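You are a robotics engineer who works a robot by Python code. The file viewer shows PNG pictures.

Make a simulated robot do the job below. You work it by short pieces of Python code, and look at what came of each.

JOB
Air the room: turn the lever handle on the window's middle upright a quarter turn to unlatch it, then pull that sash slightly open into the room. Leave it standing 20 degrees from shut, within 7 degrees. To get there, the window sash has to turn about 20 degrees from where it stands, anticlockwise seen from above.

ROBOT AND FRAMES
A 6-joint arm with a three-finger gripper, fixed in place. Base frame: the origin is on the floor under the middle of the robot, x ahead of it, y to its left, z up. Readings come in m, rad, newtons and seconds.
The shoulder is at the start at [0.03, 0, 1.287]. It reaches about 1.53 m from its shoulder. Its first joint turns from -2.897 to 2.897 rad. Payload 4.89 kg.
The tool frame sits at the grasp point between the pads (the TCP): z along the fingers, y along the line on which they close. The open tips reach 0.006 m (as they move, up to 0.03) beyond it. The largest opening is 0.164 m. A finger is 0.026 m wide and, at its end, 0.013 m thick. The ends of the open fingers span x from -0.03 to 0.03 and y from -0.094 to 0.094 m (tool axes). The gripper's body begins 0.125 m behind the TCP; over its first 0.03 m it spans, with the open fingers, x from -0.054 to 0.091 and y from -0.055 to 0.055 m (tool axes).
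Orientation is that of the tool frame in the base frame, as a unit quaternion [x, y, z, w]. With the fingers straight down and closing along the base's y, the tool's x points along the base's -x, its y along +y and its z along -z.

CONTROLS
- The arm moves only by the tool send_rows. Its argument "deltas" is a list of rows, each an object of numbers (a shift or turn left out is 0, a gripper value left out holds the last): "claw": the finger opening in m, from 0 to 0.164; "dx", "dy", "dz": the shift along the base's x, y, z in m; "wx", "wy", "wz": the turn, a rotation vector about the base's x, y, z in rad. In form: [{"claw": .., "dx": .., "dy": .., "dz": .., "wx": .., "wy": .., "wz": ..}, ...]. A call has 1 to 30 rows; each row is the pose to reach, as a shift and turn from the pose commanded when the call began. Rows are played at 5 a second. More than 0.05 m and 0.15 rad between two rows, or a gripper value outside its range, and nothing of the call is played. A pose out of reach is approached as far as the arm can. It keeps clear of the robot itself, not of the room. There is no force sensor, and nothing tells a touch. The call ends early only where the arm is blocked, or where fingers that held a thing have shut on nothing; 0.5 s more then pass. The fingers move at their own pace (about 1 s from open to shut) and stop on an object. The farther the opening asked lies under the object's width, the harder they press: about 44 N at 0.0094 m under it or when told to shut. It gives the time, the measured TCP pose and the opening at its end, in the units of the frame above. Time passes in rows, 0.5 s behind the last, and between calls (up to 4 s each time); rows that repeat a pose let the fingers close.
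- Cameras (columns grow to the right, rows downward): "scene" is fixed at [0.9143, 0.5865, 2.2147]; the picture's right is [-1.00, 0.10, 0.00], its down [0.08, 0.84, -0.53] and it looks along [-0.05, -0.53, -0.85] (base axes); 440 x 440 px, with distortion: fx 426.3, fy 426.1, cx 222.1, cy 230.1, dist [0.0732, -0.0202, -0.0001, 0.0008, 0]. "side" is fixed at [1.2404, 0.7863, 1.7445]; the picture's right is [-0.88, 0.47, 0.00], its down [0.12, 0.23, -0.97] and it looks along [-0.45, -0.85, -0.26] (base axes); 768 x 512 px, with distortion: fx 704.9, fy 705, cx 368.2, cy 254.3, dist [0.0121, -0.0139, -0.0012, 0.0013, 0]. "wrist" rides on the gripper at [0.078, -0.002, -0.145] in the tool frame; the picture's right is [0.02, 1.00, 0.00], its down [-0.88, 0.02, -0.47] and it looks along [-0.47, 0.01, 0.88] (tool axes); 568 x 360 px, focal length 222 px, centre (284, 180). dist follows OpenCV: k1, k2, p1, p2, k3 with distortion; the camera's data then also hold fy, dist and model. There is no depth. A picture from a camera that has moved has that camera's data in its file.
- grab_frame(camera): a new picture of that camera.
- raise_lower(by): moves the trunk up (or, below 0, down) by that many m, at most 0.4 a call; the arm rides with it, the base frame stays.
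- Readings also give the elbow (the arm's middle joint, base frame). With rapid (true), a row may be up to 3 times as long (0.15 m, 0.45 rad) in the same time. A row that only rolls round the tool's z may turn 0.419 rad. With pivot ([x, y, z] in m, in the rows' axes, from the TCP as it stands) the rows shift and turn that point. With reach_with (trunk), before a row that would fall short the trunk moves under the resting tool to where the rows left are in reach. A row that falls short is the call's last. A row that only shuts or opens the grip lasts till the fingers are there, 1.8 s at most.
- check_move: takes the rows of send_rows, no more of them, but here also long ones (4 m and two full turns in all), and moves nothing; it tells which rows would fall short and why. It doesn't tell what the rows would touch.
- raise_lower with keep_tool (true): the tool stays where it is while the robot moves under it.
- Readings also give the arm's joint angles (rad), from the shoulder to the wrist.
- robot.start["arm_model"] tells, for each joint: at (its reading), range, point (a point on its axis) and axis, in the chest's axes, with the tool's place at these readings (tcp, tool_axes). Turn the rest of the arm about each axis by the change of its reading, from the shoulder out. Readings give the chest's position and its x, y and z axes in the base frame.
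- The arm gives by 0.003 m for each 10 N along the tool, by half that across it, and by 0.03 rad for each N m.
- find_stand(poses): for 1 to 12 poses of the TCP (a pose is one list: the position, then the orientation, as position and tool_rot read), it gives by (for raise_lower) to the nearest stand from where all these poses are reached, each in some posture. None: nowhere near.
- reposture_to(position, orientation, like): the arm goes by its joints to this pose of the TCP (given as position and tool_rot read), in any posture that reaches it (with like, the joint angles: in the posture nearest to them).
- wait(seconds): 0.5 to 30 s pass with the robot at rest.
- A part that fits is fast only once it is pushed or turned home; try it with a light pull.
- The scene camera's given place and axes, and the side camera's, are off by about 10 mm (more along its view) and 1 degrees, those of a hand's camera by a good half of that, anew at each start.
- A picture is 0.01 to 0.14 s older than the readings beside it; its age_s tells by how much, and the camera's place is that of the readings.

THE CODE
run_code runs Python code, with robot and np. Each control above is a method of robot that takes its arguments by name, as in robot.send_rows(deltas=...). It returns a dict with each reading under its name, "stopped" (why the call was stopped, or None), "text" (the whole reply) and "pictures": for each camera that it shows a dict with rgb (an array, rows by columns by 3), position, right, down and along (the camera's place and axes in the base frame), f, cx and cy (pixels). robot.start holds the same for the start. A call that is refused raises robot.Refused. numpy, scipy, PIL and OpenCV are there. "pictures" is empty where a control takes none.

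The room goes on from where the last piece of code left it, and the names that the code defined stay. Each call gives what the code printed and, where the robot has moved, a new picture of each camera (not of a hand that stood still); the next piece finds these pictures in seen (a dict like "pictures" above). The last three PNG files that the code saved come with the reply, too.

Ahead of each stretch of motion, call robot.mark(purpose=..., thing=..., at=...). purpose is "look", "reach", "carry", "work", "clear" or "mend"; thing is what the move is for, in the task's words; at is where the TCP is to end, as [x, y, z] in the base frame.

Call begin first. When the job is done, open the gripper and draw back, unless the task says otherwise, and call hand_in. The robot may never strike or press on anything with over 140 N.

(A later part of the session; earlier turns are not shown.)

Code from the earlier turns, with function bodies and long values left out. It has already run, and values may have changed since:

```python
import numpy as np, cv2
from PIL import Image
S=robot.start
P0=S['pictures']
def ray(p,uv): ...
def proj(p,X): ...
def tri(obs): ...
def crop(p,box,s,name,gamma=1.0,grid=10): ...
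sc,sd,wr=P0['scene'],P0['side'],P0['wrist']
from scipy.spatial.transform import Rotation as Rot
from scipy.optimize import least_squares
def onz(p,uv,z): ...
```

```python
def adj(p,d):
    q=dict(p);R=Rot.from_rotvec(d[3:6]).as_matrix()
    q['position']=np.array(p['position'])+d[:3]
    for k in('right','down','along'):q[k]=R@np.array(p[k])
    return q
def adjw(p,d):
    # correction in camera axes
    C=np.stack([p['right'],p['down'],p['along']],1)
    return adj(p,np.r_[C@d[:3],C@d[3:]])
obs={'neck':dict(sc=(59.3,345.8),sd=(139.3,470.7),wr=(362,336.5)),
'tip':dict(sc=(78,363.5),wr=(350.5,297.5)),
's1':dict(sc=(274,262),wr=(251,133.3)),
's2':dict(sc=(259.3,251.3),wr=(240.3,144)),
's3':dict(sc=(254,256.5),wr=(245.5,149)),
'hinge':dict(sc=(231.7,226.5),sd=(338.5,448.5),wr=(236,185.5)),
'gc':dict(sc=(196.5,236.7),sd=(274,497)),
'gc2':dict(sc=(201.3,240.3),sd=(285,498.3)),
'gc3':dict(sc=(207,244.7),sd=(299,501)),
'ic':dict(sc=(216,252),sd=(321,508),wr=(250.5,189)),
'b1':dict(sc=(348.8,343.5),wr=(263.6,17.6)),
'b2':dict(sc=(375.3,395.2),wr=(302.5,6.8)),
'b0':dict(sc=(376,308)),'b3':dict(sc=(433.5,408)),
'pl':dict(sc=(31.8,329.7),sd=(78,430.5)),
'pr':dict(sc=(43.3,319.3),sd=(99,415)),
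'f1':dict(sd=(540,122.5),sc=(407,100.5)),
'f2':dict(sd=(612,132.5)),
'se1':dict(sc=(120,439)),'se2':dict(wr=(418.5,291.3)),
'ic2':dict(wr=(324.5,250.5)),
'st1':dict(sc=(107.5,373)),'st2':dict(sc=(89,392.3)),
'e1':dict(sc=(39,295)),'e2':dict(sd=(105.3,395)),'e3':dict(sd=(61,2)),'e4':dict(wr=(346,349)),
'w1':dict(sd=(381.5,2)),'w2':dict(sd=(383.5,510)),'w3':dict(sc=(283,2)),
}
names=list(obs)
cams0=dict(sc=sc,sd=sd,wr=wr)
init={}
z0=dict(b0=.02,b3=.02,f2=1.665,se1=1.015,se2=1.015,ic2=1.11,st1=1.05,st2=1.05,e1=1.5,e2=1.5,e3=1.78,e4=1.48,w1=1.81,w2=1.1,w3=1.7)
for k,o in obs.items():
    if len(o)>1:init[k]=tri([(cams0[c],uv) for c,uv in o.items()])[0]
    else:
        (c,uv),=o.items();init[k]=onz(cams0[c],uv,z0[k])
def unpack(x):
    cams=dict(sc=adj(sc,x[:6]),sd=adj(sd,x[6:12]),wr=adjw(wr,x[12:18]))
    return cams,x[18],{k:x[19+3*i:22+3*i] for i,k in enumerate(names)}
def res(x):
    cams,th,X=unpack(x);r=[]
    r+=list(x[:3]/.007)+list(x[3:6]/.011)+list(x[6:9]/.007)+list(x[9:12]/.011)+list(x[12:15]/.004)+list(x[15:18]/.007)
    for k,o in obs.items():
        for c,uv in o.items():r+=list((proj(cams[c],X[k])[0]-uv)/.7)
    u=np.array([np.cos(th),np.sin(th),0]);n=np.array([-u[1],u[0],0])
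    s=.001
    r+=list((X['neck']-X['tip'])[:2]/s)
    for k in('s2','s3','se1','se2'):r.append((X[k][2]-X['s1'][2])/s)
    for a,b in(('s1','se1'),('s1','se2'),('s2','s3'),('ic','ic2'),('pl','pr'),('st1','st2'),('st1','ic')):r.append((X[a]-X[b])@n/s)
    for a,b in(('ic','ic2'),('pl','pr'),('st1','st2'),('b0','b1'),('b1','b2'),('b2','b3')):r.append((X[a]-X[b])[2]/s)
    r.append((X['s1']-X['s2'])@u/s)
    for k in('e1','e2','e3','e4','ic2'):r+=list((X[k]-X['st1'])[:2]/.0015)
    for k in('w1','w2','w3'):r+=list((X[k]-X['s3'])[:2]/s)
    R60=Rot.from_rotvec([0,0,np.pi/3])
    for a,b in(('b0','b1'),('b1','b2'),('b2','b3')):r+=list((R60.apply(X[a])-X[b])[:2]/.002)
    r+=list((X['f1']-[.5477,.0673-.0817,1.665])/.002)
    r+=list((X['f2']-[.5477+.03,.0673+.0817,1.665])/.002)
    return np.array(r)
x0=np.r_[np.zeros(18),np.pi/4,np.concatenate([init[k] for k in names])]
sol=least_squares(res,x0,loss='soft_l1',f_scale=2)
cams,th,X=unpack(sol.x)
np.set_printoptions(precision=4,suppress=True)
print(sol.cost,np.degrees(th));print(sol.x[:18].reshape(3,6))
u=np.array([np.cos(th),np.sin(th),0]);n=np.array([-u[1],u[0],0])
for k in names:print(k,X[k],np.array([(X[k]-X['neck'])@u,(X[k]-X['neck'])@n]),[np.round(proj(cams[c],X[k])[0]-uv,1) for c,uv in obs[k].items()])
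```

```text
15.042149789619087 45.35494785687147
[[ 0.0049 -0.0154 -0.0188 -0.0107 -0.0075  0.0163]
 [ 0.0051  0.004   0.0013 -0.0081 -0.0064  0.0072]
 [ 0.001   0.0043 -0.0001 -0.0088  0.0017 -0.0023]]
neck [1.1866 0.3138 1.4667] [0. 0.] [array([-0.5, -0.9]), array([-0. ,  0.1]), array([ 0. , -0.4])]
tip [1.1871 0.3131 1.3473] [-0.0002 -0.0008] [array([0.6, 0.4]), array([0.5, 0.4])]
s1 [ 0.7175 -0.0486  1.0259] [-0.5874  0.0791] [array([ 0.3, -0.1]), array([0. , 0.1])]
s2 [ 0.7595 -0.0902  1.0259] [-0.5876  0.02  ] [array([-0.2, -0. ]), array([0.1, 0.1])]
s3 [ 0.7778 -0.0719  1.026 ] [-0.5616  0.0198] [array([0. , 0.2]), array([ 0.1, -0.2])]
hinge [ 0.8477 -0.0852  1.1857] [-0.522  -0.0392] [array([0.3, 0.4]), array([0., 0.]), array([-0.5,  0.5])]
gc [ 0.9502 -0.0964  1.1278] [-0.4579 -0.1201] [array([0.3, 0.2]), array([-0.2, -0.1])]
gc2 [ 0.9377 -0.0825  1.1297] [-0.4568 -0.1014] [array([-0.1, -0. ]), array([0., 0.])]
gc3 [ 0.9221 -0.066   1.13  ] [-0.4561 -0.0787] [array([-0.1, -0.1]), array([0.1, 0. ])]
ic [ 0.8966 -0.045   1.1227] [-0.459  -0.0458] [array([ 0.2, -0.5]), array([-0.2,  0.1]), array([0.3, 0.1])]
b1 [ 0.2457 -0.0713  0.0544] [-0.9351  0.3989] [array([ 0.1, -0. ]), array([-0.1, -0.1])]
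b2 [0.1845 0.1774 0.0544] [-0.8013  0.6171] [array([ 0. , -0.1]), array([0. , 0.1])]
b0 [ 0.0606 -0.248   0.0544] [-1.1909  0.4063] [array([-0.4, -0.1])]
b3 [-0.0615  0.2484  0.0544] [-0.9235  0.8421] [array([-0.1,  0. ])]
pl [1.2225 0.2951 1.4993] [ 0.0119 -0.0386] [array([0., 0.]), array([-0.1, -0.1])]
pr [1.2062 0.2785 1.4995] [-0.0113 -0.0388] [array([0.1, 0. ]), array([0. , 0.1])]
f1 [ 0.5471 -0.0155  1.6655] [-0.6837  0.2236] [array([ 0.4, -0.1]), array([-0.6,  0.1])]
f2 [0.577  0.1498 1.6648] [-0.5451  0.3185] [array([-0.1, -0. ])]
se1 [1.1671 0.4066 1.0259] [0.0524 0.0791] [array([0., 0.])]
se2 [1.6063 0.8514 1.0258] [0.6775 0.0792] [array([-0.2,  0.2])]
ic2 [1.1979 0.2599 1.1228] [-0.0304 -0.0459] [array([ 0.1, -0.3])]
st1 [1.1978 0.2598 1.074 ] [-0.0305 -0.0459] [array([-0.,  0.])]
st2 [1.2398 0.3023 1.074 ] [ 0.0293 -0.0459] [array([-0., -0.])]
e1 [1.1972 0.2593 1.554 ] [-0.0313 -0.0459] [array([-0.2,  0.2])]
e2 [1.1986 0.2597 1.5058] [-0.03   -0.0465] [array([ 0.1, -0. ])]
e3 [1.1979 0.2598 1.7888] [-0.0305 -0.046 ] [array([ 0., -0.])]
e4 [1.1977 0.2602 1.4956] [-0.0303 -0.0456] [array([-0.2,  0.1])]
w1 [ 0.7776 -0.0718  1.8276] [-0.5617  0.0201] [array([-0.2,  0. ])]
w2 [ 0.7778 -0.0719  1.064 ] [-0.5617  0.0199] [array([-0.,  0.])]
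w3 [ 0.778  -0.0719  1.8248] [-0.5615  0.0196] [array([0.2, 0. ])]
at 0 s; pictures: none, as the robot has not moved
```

```python
Z=np.array([0,0,1.])
neck=X['neck'].copy();hinge=X['hinge'].copy()
p0=np.array(S['position']);R0=Rot.from_quat(S['tool_rot'])
Rg=Rot.from_matrix(np.stack([-Z,u,-n],1))
def row(p,R,pc,Rc,claw=None):
    d=p-pc;w=(R*Rc.inv()).as_rotvec()
    r=dict(dx=float(d[0]),dy=float(d[1]),dz=float(d[2]),wx=float(w[0]),wy=float(w[1]),wz=float(w[2]))
    if claw is not None:r['claw']=float(claw)
    return r
g=neck-Z*.075
pre=g+n*.10
poses=[(pre,Rg),(g,Rg)]
for a in(30,60,90):
    T=Rot.from_rotvec(n*np.radians(a));poses.append((neck+T.apply(g-neck),T*Rg))
pt,Rt=poses[-1]
print((pt-neck)@u)
for a in(10,20):
    T=Rot.from_rotvec(Z*np.radians(a));poses.append((hinge+T.apply(pt-hinge),T*Rt))
pe,Re=poses[-1];poses.append((pe-Re.apply([0,0,.15]),Re))
for p,R in poses:print(p,R.as_quat())
print(robot.check_move(deltas=[row(p,R,p0,R0) for p,R in poses])['text'])
print(robot.find_stand(poses=[list(p)+list(R.as_quat()) for p,R in poses])['text'])
# own model
am=S['arm_model'];q0=np.array(am['at']);pts=np.array(am['point']);ax=np.array(am['axis']);ax[1]=ax[3]=ax[5]
def fk(q):
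    p=np.array(am['tcp']);R=Rot.from_matrix(np.array(am['tool_axes']).T);J=pts.copy()
    for i in range(6,-1,-1):
        if i==2:continue
        T=Rot.from_rotvec(ax[i]*(q[i]-q0[i]));p=pts[i]+T.apply(p-pts[i]);R=T*R;J[i+1:]=pts[i]+T.apply(J[i+1:]-pts[i]) if i<6 else J[i+1:]
    c=np.array(S['chest position']);return p+c,R,J+c
def ik(p,R,q):
    f=lambda q:np.r_[fk(q)[0]-p,.3*(fk(q)[1]*R.inv()).as_rotvec(),q[2]]
    return least_squares(f,q).x
q=q0.copy()
w=(Rg*R0.inv()).as_rotvec();print(np.linalg.norm(w),np.linalg.norm(pre-p0))
for s in np.linspace(0,1,9):
    q=ik(p0+s*(pre-p0),Rot.from_rotvec(w*s)*R0,q);print(q,(fk(q)[2][[3,5]]-neck)@n)
for p,R in poses:
    q=ik(p,R,q);print(q,fk(q)[2][[3,5]].ravel())
```

```text
-0.0749999999999999
[1.1154 0.384  1.3917] [ 0.2686  0.6541 -0.2686  0.6541]
[1.1866 0.3138 1.3917] [ 0.2686  0.6541 -0.2686  0.6541]
[1.1602 0.2871 1.4018] [ 0.0901  0.7013 -0.4287  0.5623]
[1.1409 0.2675 1.4292] [-0.0945  0.7008 -0.5596  0.4322]
[1.1339 0.2604 1.4667] [-0.2726  0.6524 -0.6524  0.2726]
[1.0695 0.3048 1.4667] [-0.3284  0.6262 -0.6262  0.3284]
[0.9984 0.3374 1.4667] [-0.3818  0.5952 -0.5952  0.3818]
[0.8621 0.4    1.4667] [-0.3818  0.5952 -0.5952  0.3818]
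every row is in reach
by: 0.0
1.715564610708073 0.7075562760759955
[-0.1277 -0.197   0.      1.386   0.      1.5727  0.1277] [0.6743 0.2814]
[-0.2395 -0.1574  0.      1.4166 -0.1267  1.346   0.3345] [0.6516 0.3143]
[-0.3417 -0.094   0.      1.4419 -0.3143  1.1485  0.5873] [0.627  0.3463]
[-0.4285 -0.0008 -0.      1.4509 -0.5684  1.0061  0.8997] [0.603  0.3749]
[-0.4967  0.1248  0.      1.4323 -0.8702  0.947   1.2568] [0.5814 0.3979]
[-0.5457  0.2812  0.      1.3751 -1.1629  0.9825  1.6011] [0.5628 0.4131]
[-0.5768  0.4641  0.      1.2694 -1.3942  1.093   1.8739] [0.5463 0.4188]
[-0.5924  0.67    0.      1.1042 -1.5579  1.2443  2.0566] [0.53   0.4137]
[-0.5953  0.9016  0.      0.8616 -1.678   1.4062  2.1519] [0.5122 0.397 ]
[-0.5953  0.9016  0.      0.8616 -1.678   1.4062  2.1519] [0.4152 0.2617 1.653  0.9042 0.5928 1.3918]
[-0.5043  0.9446 -0.      0.7844 -1.721   1.3252  2.1275] [0.4508 0.233  1.6326 0.9754 0.5225 1.3918]
[-0.4941  0.8733  0.      0.895  -1.7365  1.3228  1.6453] [0.4303 0.2164 1.666  0.949  0.4959 1.4018]
[-0.4862  0.8083  0.      0.9621 -1.7417  1.3167  1.125 ] [0.4093 0.2013 1.6947 0.9297 0.4763 1.4292]
[-0.4832  0.7653 -0.      0.9724 -1.7349  1.3087  0.5685] [0.3939 0.1918 1.7127 0.9226 0.4691 1.4666]
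[-0.5365  0.6339  0.      1.1894 -1.8352  1.2284  0.6784] [0.332  0.1804 1.7629 0.8252 0.4737 1.4666]
[-0.5829  0.5035 -0.      1.3938 -1.9554  1.1566  0.7882] [0.2691 0.1584 1.8045 0.7285 0.4613 1.4666]
[-0.7495  0.4053  0.      1.539  -1.8457  1.2892  0.7927] [0.2014 0.1602 1.83   0.5922 0.5239 1.4666]
at 0 s; pictures: scene, wrist, side
```

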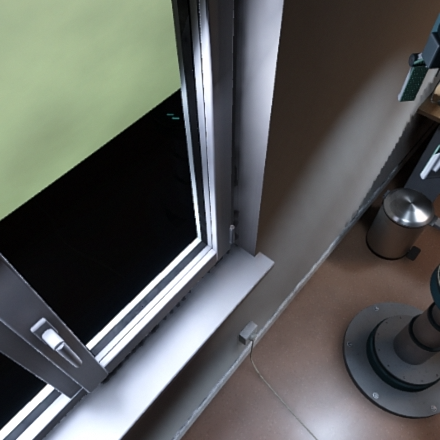

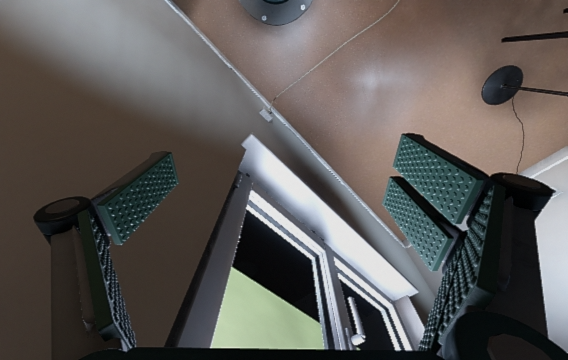

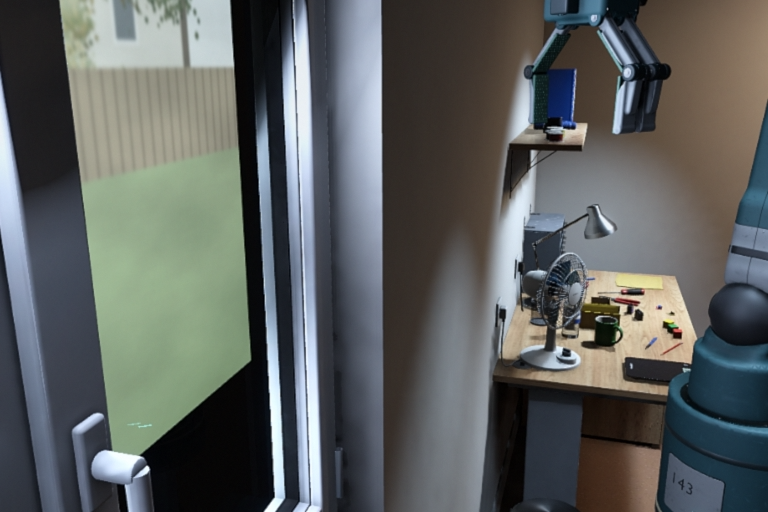

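```python
def ease(N,r=.25):
    t=(np.arange(N)+.5)/N;v=np.minimum(1,np.minimum(t,1-t)/r);s=np.cumsum(v);return s/s[-1]
cmd=[p0.copy(),R0]
def play(ps,claws=None):
    rows=[row(p,R,cmd[0],cmd[1],None if claws is None else claws[i]) for i,(p,R) in enumerate(ps)]
    r=robot.send_rows(deltas=rows);print(r['text'])
    cmd[0],cmd[1]=ps[-1]
    e=np.array(r['position'])-cmd[0];w=(Rot.from_quat(r['tool_rot'])*cmd[1].inv()).as_rotvec()
    print('err u n z',np.array([e@u,e@n,e[2]]),'rot',np.array([w@u,w@n,w[2]]),r['stopped'])
    return r
c1=pre+n*.12-u*.08+Z*.04
t=np.linspace(0,1,400)[:,None];B=(1-t)**2*p0+2*t*(1-t)*c1+t**2*pre
L=np.r_[0,np.cumsum(np.linalg.norm(np.diff(B,axis=0),axis=1))];print(L[-1])
ss=ease(22)
ps=[(np.array([np.interp(s*L[-1],L,B[:,k]) for k in range(3)]),Rot.from_rotvec(w*s)*R0) for s in ss]
robot.mark(purpose='reach',thing='lever handle',at=[float(v) for v in g])
r1=play(ps,[.1633+(.07-.1633)*s for s in ss])
```

```text
0.7184973503400728
t: 4.9
position: [1.1146, 0.3848, 1.394]
tool_rot: [0.269, 0.655, -0.269, 0.653]
gripper_width: 0.0704
joint angles: [-0.595, 0.92, 0.0, 2.053, -1.569, 1.375, 1.569]
elbow: [0.4198, 0.262, 1.6462]
joints allow a turn about the tool's z of: [1.396, -4.538]
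trunk travel left (down, up): [-0.334, 0.056]
chest position: [0.0001, 0.0008, 1.2852]
chest axes: [[1.0, -0.0001, 0.0002], [0.0001, 1.0, 0.0001], [-0.0002, -0.0001, 1.0]]
err u n z [-0.      0.0011  0.0023] rot [ 0.0026  0.0011 -0.0012] None
at 5 s; pictures: scene, wrist, side
```

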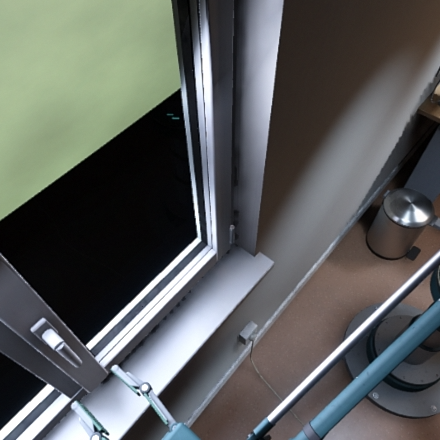

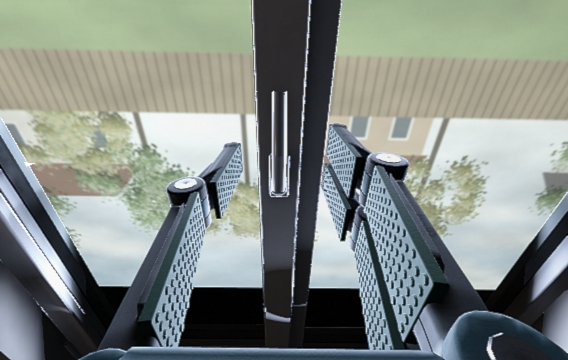

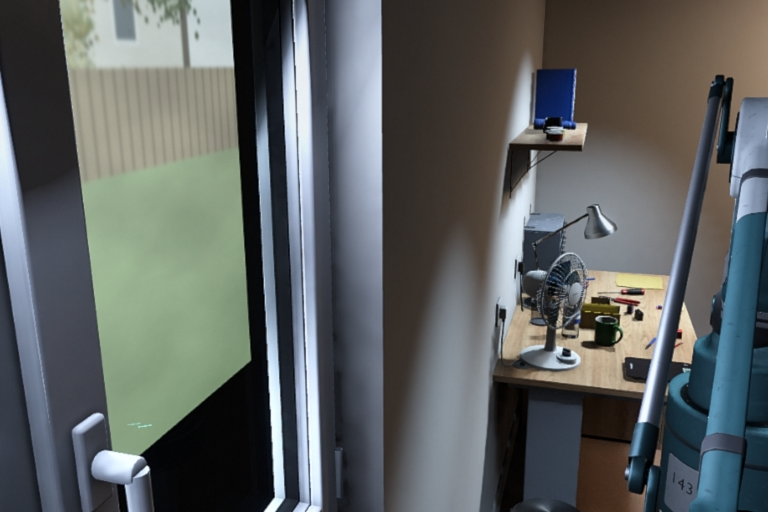

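```python
P1=dict(seen);w1=P1['wrist'];w1a=adjw(w1,sol.x[12:18])
print({a:b for a,b in w1.items() if a!='rgb'})
for k in('neck','tip','pl','pr','e1','e3'):print(k,proj(w1a,X[k]),proj(w1,X[k]))
crop(w1,(225,75,355,215),8,'a.png',.7)
crop(P1['scene'],(10,295,210,440),6,'b.png',.8)
```

```text
{'position': array([1.0117, 0.4846, 1.3158]), 'right': array([ 0.7021,  0.7117, -0.0229]), 'down': array([-0.3214,  0.3454,  0.8817]), 'along': array([ 0.6355, -0.6116,  0.4712]), 'f': 221.9, 'cx': 284.0, 'cy': 180.0, 'age_s': 0.12}
neck [[281.0517 188.5443]] [[282.2575 193.8285]]
tip [[283.1189  89.3613]] [[284.2986  95.7039]]
pl [[288.7563 194.057 ]] [[289.8626 198.8434]]
pr [[273.4461 193.8095]] [[274.5384 198.6289]]
e1 [[261.4879 219.1193]] [[262.5483 223.7795]]
e3 [[264.3597 304.9416]] [[265.4097 309.5745]]
at 5 s; pictures: a.png, b.png
```

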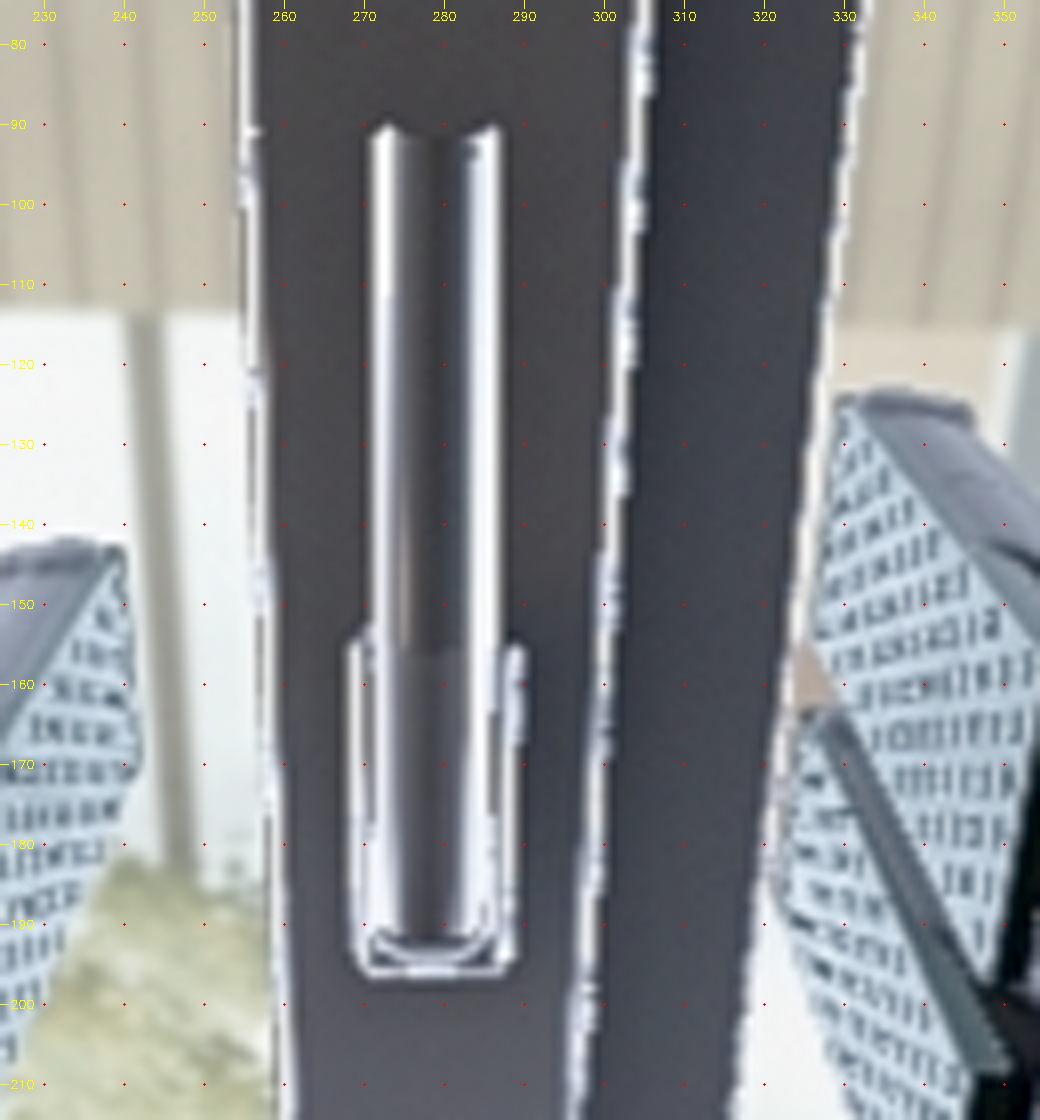

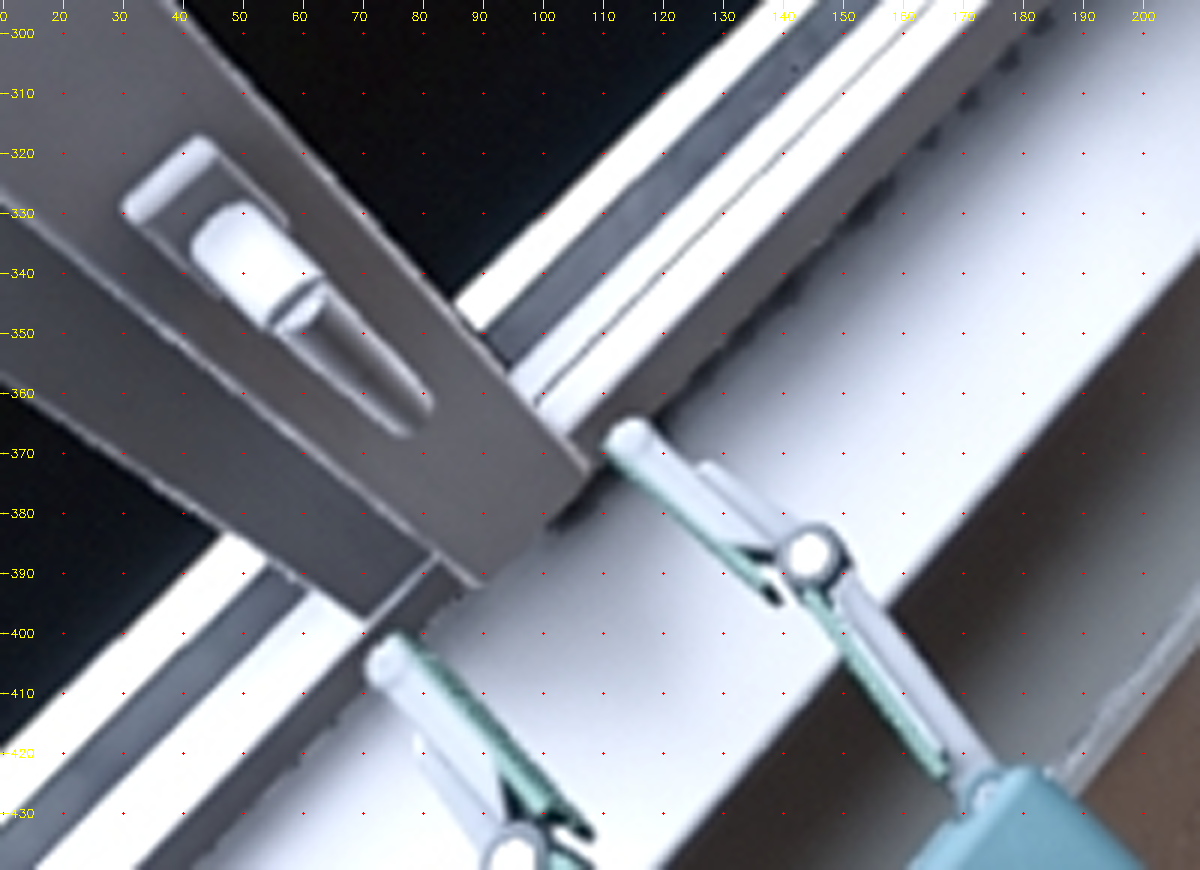

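```python
p1=np.array(r1['position']);R1=Rot.from_quat(r1['tool_rot'])
def lineres(cam,uv,P):
    o,d=ray(cam,uv);m=np.cross(d,Z);m/=np.linalg.norm(m)
    return (P-o)@m
def res2(x,show=False):
    r=list(res(x[:-1]));cams,th,X=unpack(x[:-1]);zt=x[-1]
    wa=adjw(w1,x[12:18]);e=[]
    for k,uv in(('neck',(278.4,188.7)),('tip',(279.2,88.5))):e+=list((proj(wa,X[k])[0]-uv)/.7)
    e+=list((proj(wa,(X['pl']+X['pr'])/2)[0]-(278.6,195.3))/.8)
    for uv in((254.3,80),(259.5,210)):e.append(lineres(wa,uv,X['st1'])/.0015)
    for uv in((306,80),(297.7,210)):e.append(lineres(wa,uv,X['st2'])/.0015)
    for t,uv in(((.013,-.0352,zt),(240,143)),((-.013,-.0352,zt),(242,171)),((.03,.0352,zt),(329.5,124.5)),((-.03,.0352,zt),(322,187))):
        e+=list((proj(wa,p1+R1.apply(t))[0]-uv)/1.2)
    for t,uv in(((.013,-.0817,.006),(171.4,152.4)),((-.013,-.0817,.006),(178,182.7)),((.03,.0817,.006),(401.4,133.7)),((-.03,.0817,.006),(382,203))):
        e+=list((proj(cams['wr'],p0+R0.apply(t))[0]-uv)/1.2)
    for t,uv in(((-.013,-.0352,zt),(110,369.5)),((-.03,.0352,zt),(75,400))):
        e+=list((proj(cams['sc'],p1+R1.apply(t))[0]-uv)/1.)
    if show:print(np.round(e,1))
    return np.array(r+e)
sol2=least_squares(res2,np.r_[sol.x,.028],loss='soft_l1',f_scale=2)
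res2(sol2.x,True)
cams,th,X=unpack(sol2.x[:-1])
print(sol2.cost,np.degrees(th),sol2.x[-1]);print(sol2.x[:18].reshape(3,6))
u=np.array([np.cos(th),np.sin(th),0]);n=np.array([-u[1],u[0],0])
for k in('neck','tip','hinge','pl','pr','st1','st2','ic'):print(k,X[k],np.array([(X[k]-X['neck'])@u,(X[k]-X['neck'])@n]))
print((X['neck']-neck)@u,(X['neck']-neck)@n)
C=np.linalg.inv(sol2.jac.T@sol2.jac);print(np.sqrt(np.diag(C))[18:22])
```

```text
[-0.5  0.1 -0.2  0.1  0.1 -1.  -0.1 -0.1  0.5  0.3 -0.5  0.4 -0.3  0.7
 -1.5 -0.1 -1.5  2.3  1.3 -1.1  1.9 -0.4  1.2 -0.9  0.6  0.4 -0.5 -1.4
  0.5 -1.4]
29.28349100537051 45.10106712060122 0.03056850613675314
[[ 0.0045 -0.022  -0.0204 -0.009  -0.0091  0.0121]
 [ 0.0044 -0.0007  0.0041 -0.0063 -0.0082  0.005 ]
 [ 0.0012  0.0029  0.0021 -0.0101 -0.0016  0.0017]]
neck [1.1853 0.3085 1.4676] [0. 0.]
tip [1.1861 0.3077 1.3469] [ 0.0001 -0.0011]
hinge [ 0.8463 -0.0872  1.1865] [-0.5195 -0.0392]
pl [1.2209 0.2899 1.5006] [ 0.012  -0.0384]
pr [1.2047 0.2734 1.5009] [-0.0111 -0.0385]
st1 [1.1962 0.2548 1.0771] [-0.0303 -0.0456]
st2 [1.2395 0.2983 1.0771] [ 0.0311 -0.0456]
ic [ 0.8953 -0.0471  1.1237] [-0.4565 -0.0456]
-0.004689067355982827 -0.0028102373902518948
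[0.0032 0.0011 0.0013 0.0011]
at 5 s; pictures: none, as the robot has not moved
```

```python
neck=X['neck'].copy();hinge=X['hinge'].copy()
Rg=Rot.from_matrix(np.stack([-Z,u,-n],1))
g=neck-Z*.075+n*.002
robot.mark(purpose='reach',thing='lever handle',at=[float(v) for v in g])
a=cmd[0].copy();ss=ease(6,.35)
ps=[(a+s*(g-a),Rg) for s in ss]+[(g,Rg)]
r2=play(ps,[.07,.07,.065,.06,.055,.05,0.0])
```

```text
t: 7.5
position: [1.1844, 0.3092, 1.3925]
tool_rot: [0.27, 0.655, -0.269, 0.653]
gripper_width: 0.0159
joint angles: [-0.503, 0.955, 0.0, 2.016, -1.567, 1.288, 1.571]
elbow: [0.4551, 0.2329, 1.6279]
joints allow a turn about the tool's z of: [1.396, -4.538]
trunk travel left (down, up): [-0.334, 0.056]
chest position: [0.0002, 0.0008, 1.2852]
chest axes: [[1.0, 0.0, 0.0001], [0.0, 1.0, 0.0001], [-0.0001, -0.0001, 1.0]]
err u n z [-0.0001 -0.0009 -0.0001] rot [ 0.0032 -0.0002  0.0019] None
at 7 s; pictures: scene, wrist, side
```

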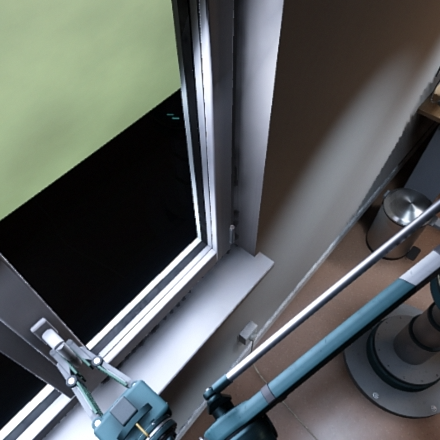

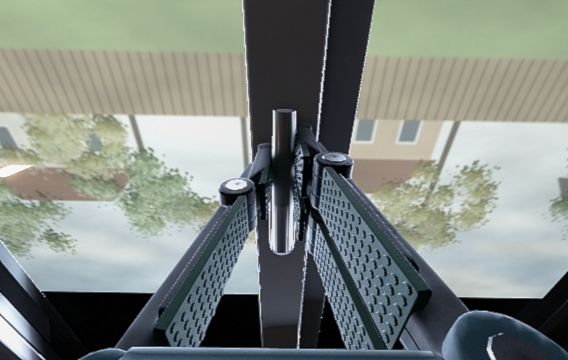

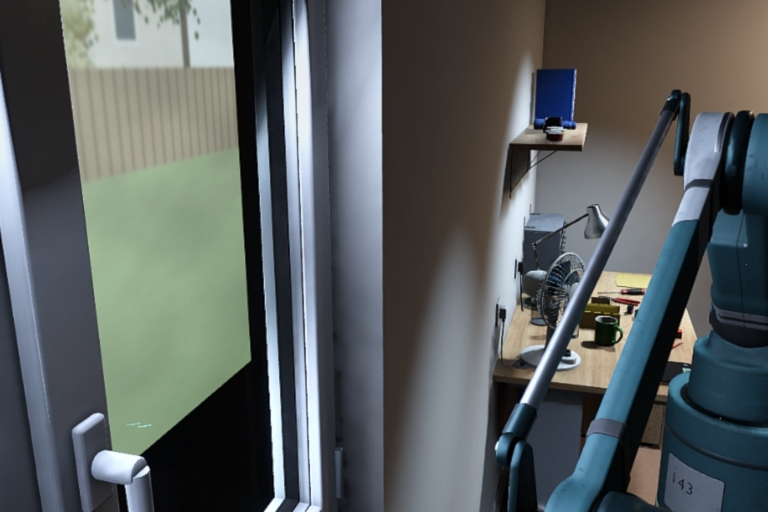

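```python
P2=dict(seen);w2=P2['wrist'];w2a=adjw(w2,sol2.x[12:18])
for P in(neck,neck+Z*.011,neck+n*.009,X['tip'],X['tip']+n*.009):print(proj(w2a,P))
crop(w2,(225,95,355,270),6,'a.png',.7)
crop(P2['scene'],(10,295,170,440),7,'b.png',.8)
```

```text
[[281.939  247.7609]]
[[281.7618 256.4323]]
[[281.8234 255.5038]]
[[284.8908 110.1523]]
[[284.8985 113.1323]]
at 7 s; pictures: a.png, b.png
```

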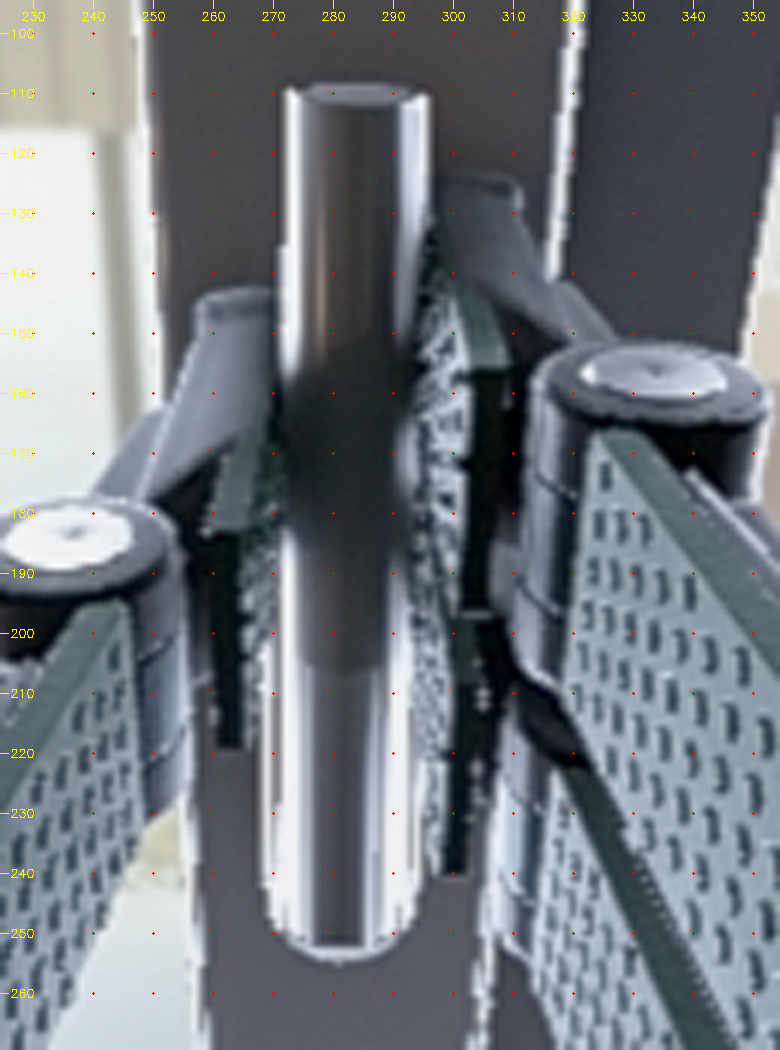

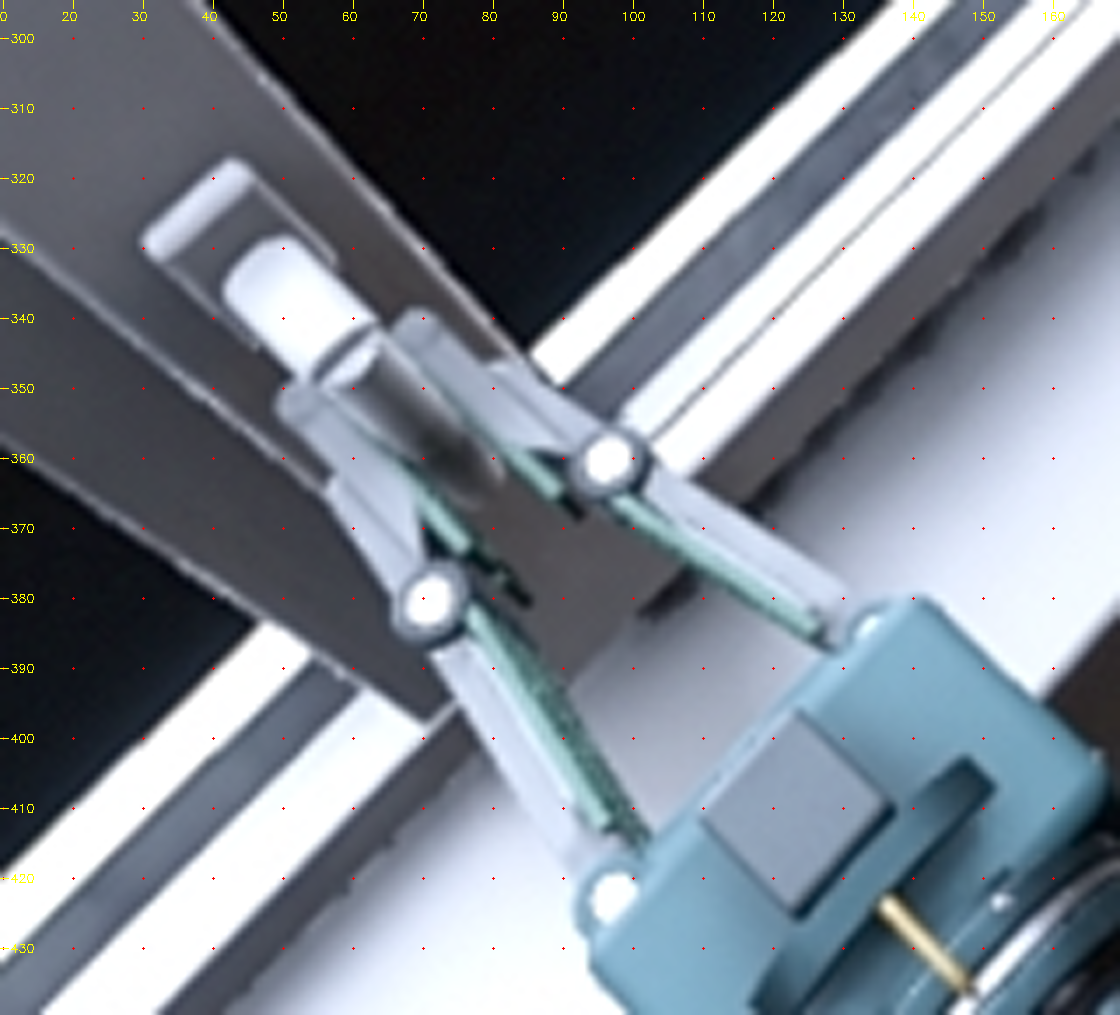

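```python
piv=neck-Z*.001
def turn(a):
    T=Rot.from_rotvec(n*np.radians(a));return piv+T.apply(g-piv),T*Rg
robot.mark(purpose='work',thing='lever handle',at=[float(v) for v in turn(90)[0]])
r3=play([turn(3),turn(8)])
```

```text
t: 8.2
position: [1.1798, 0.3065, 1.3928]
tool_rot: [0.24, 0.666, -0.294, 0.642]
gripper_width: 0.0168
joint angles: [-0.503, 0.939, 0.0, 2.03, -1.567, 1.279, 1.487]
elbow: [0.4503, 0.2325, 1.6389]
joints allow a turn about the tool's z of: [1.571, -4.363]
trunk travel left (down, up): [-0.334, 0.056]
chest position: [0.0011, 0.0008, 1.2846]
chest axes: [[1.0, 0.0001, -0.0003], [-0.0001, 1.0, -0.0005], [0.0003, 0.0005, 1.0]]
err u n z [ 0.0051  0.0005 -0.0005] rot [ 0.0028 -0.056   0.0082] None
at 8 s; pictures: scene, wrist, side
```

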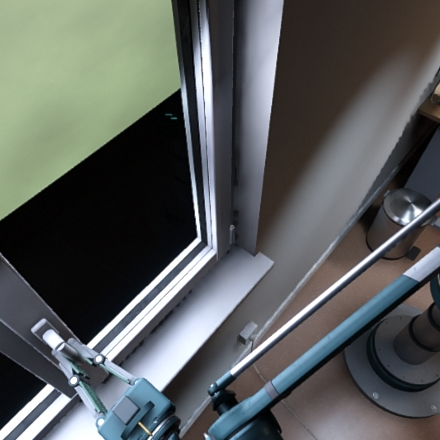

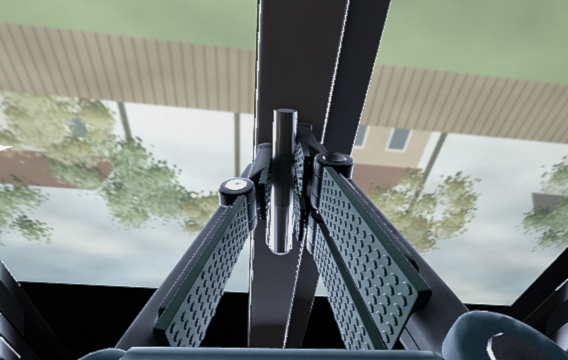

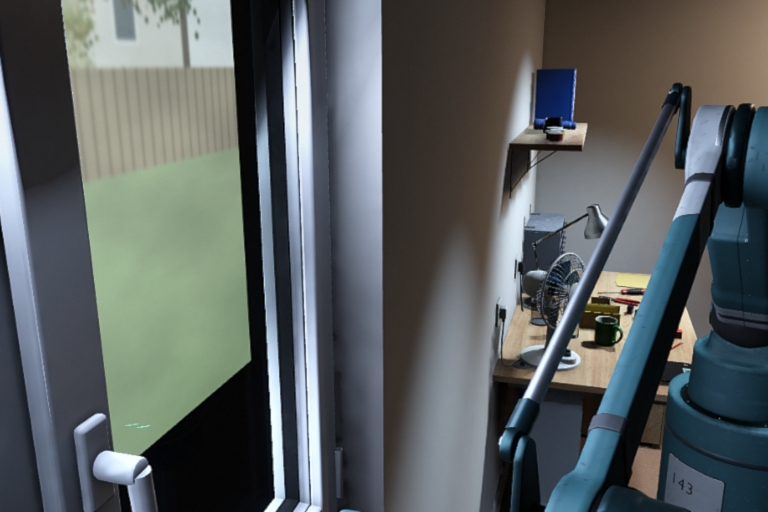

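```python
P3=dict(seen)
f=robot.grab_frame(camera='wrist');print(f['text']);print({a:b for a,b in f['pictures']['wrist'].items() if a!='rgb'})
print({a:b for a,b in P3['wrist'].items() if a!='rgb'})
crop(f['pictures']['wrist'],(225,95,355,270),6,'a.png',.7)
crop(P3['side'],(55,395,175,512),9,'b.png',.7)
crop(P2['side'],(55,395,175,512),9,'c.png',.7)
for a in(0,2,4,6):
    T=Rot.from_rotvec(n*np.radians(a));print(a,proj(cams['sd'],[neck,neck+T.apply(-Z*.033)]).ravel())
```

```text
taken
{'position': array([1.0695, 0.4023, 1.3163]), 'right': array([ 0.6983,  0.7081, -0.1048]), 'down': array([-0.2695,  0.3957,  0.8779]), 'along': array([ 0.6631, -0.5848,  0.4672]), 'f': 221.9, 'cx': 284.0, 'cy': 180.0, 'age_s': 0.111}
{'position': array([1.0695, 0.4023, 1.3163]), 'right': array([ 0.6983,  0.7081, -0.1048]), 'down': array([-0.2695,  0.3957,  0.8779]), 'along': array([ 0.6631, -0.5848,  0.4672]), 'f': 221.9, 'cx': 284.0, 'cy': 180.0, 'age_s': 0.111}
0 [139.1373 470.9738 143.3974 510.8617]
2 [139.1373 470.9738 144.3218 509.9203]
4 [139.1373 470.9738 145.2362 508.9362]
6 [139.1373 470.9738 146.1398 507.9108]
at 8 s; pictures: a.png, b.png, c.png
```

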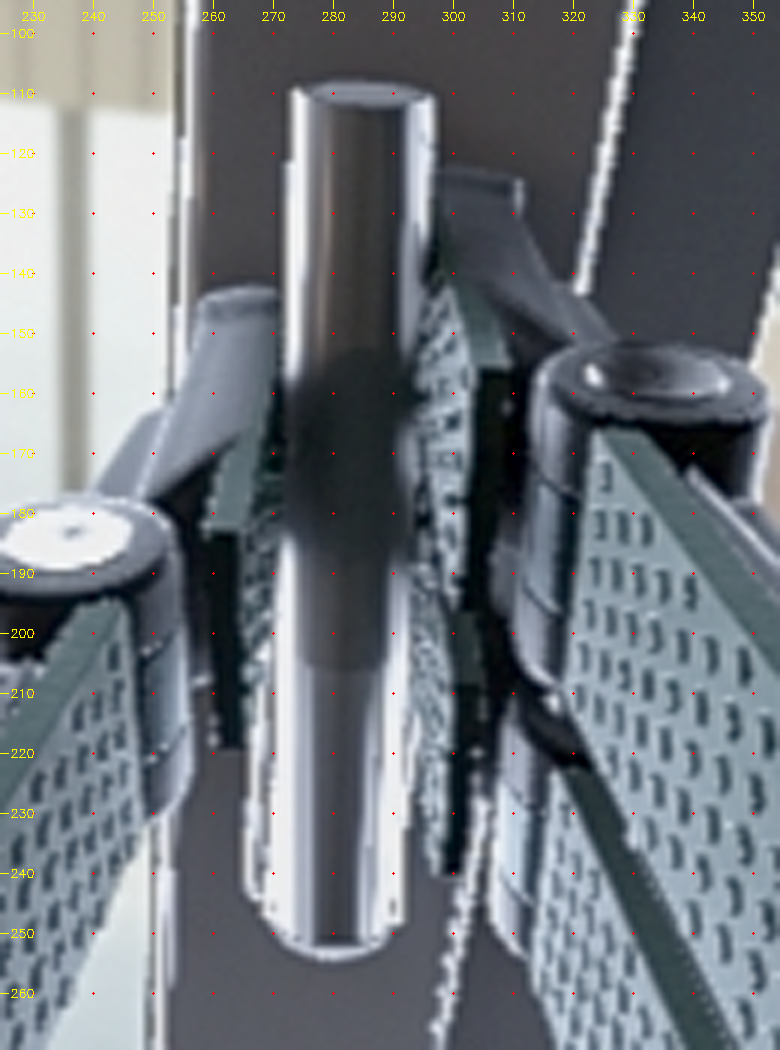

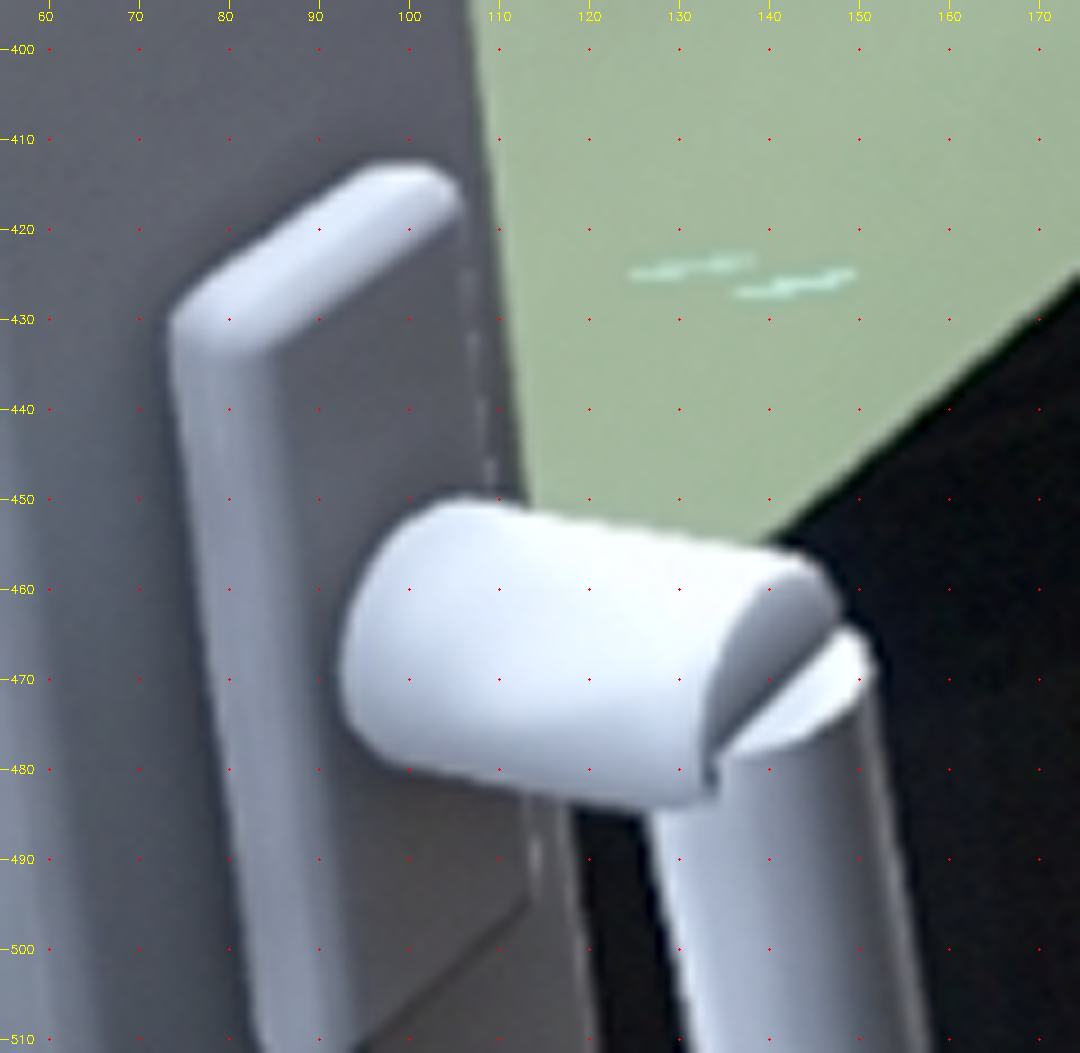

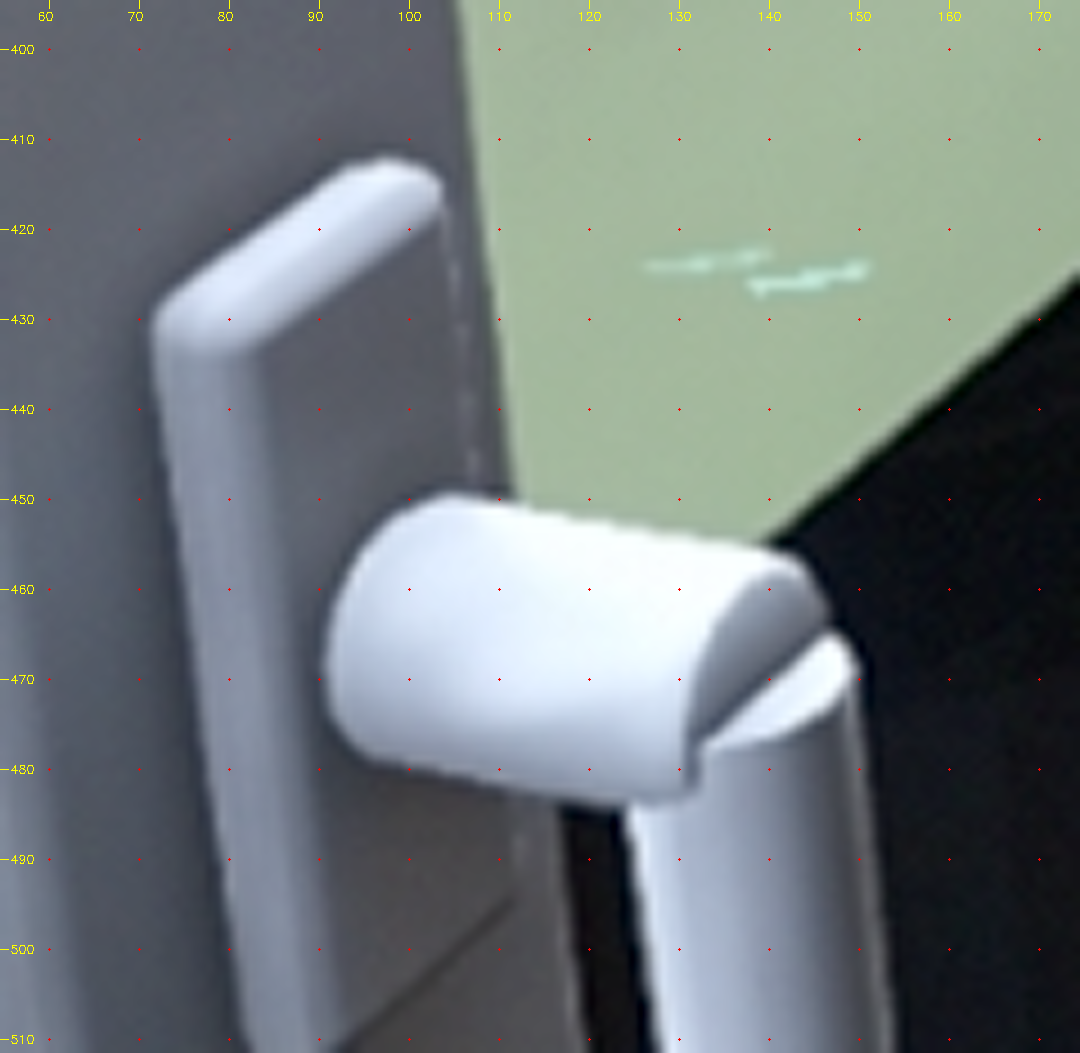

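```python
def ang(r):
    return np.degrees((Rot.from_quat(r['tool_rot'])*Rg.inv()).as_rotvec()@n)
r4=play([turn(10.5),turn(13)])
print(ang(r3),ang(r4))
if 13-ang(r4)<4.0 and r4['stopped'] is None:
    r5=play([turn(13+77*s) for s in ease(14,.2)])
    print(ang(r5))
```

```text
t: 8.8
position: [1.1756, 0.3023, 1.3931]
tool_rot: [0.208, 0.677, -0.321, 0.629]
gripper_width: 0.0168
joint angles: [-0.499, 0.925, 0.0, 2.042, -1.569, 1.271, 1.398]
elbow: [0.446, 0.227, 1.6431]
joints allow a turn about the tool's z of: [1.571, -4.363]
trunk travel left (down, up): [-0.334, 0.056]
chest position: [0.0012, 0.0006, 1.2846]
chest axes: [[1.0, 0.0001, -0.0004], [-0.0001, 1.0, -0.0004], [0.0004, 0.0004, 1.0]]
err u n z [ 0.0055  0.0005 -0.0014] rot [ 0.0033 -0.0531  0.0136] None
4.7885504851779555 9.95879996216014
t: 11.9
position: [1.131, 0.2561, 1.4661]
tool_rot: [-0.265, 0.661, -0.645, 0.276]
gripper_width: 0.0164
joint angles: [-0.482, 0.771, 0.0, 2.026, -1.557, 1.269, 0.019]
elbow: [0.396, 0.1917, 1.711]
joints allow a turn about the tool's z of: [2.967, -2.967]
trunk travel left (down, up): [-0.334, 0.056]
chest position: [0.0011, -0.0, 1.2857]
chest axes: [[1.0, 0.0, -0.0007], [0.0, 1.0, 0.0], [0.0007, 0.0, 1.0]]
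err u n z [-0.0014 -0.0005 -0.0005] rot [ 0.0149 -0.0231 -0.0017] None
88.6773328225386
at 12 s; pictures: scene, wrist, side
```

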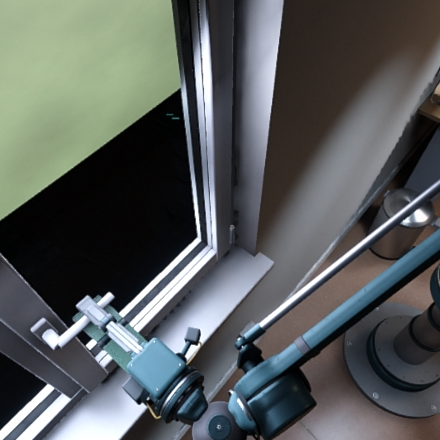

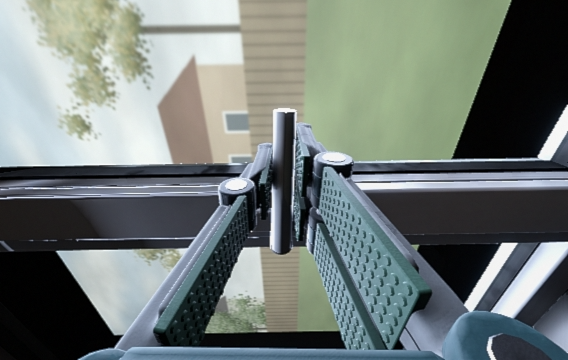

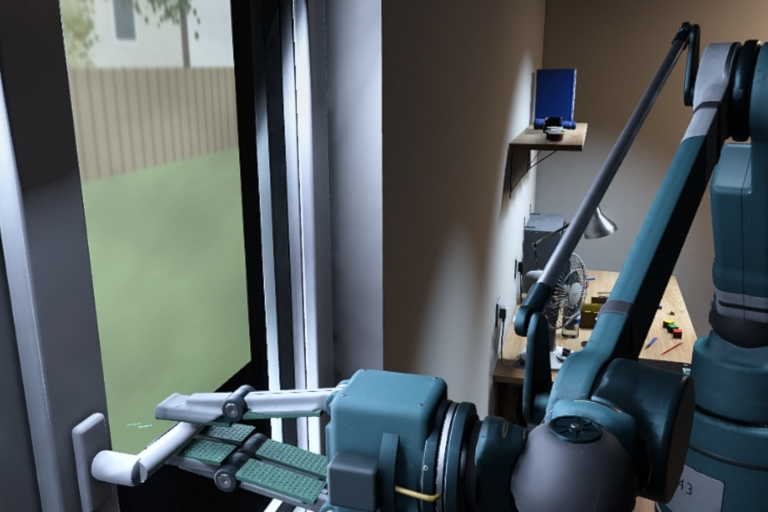

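```python
P5=dict(seen)
pt,Rt=turn(90);pt=pt-u*.001
def swing(a):
    T=Rot.from_rotvec(Z*np.radians(a));return hinge+T.apply(pt-hinge),T*Rt
def sang(r):
    a=np.array(r['position'])-hinge;b=pt-hinge
    return np.degrees(np.arctan2(a[1],a[0])-np.arctan2(b[1],b[0]))
robot.mark(purpose='work',thing='window sash',at=[float(v) for v in swing(20)[0]])
r6=play([swing(.4),swing(1.1),swing(2)])
print(sang(r6))
if sang(r6)>1.2 and r6['stopped'] is None:
    r7=play([swing(2+18*s) for s in ease(10,.25)])
    print(sang(r7))
```

```text
t: 13.0
position: [1.1203, 0.2641, 1.4664]
tool_rot: [-0.274, 0.655, -0.643, 0.287]
gripper_width: 0.0164
joint angles: [-0.492, 0.749, 0.0, 2.049, -1.564, 1.246, 0.021]
elbow: [0.3884, 0.1893, 1.7177]
joints allow a turn about the tool's z of: [2.967, -2.967]
trunk travel left (down, up): [-0.334, 0.056]
chest position: [0.0013, -0.0001, 1.2858]
chest axes: [[1.0, 0.0, -0.0009], [0.0, 1.0, 0.0001], [0.0009, -0.0001, 1.0]]
err u n z [-0.0006 -0.0028 -0.0002] rot [ 0.009  -0.0233 -0.0062] None
1.6556166638133876
t: 15.7
position: [0.9977, 0.3304, 1.4659]
tool_rot: [-0.376, 0.6, -0.59, 0.387]
gripper_width: 0.0164
joint angles: [-0.579, 0.527, 0.0, 2.222, -1.567, 1.012, 0.021]
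elbow: [0.2802, 0.1628, 1.7987]
joints allow a turn about the tool's z of: [2.967, -2.967]
trunk travel left (down, up): [-0.334, 0.056]
chest position: [0.0011, -0.0001, 1.2858]
chest axes: [[1.0, 0.0, -0.0007], [0.0, 1.0, 0.0001], [0.0007, -0.0001, 1.0]]
err u n z [-0.001  -0.0032 -0.0007] rot [ 0.0104 -0.0183  0.0041] None
19.681194517421172
at 16 s; pictures: scene, wrist, side
```

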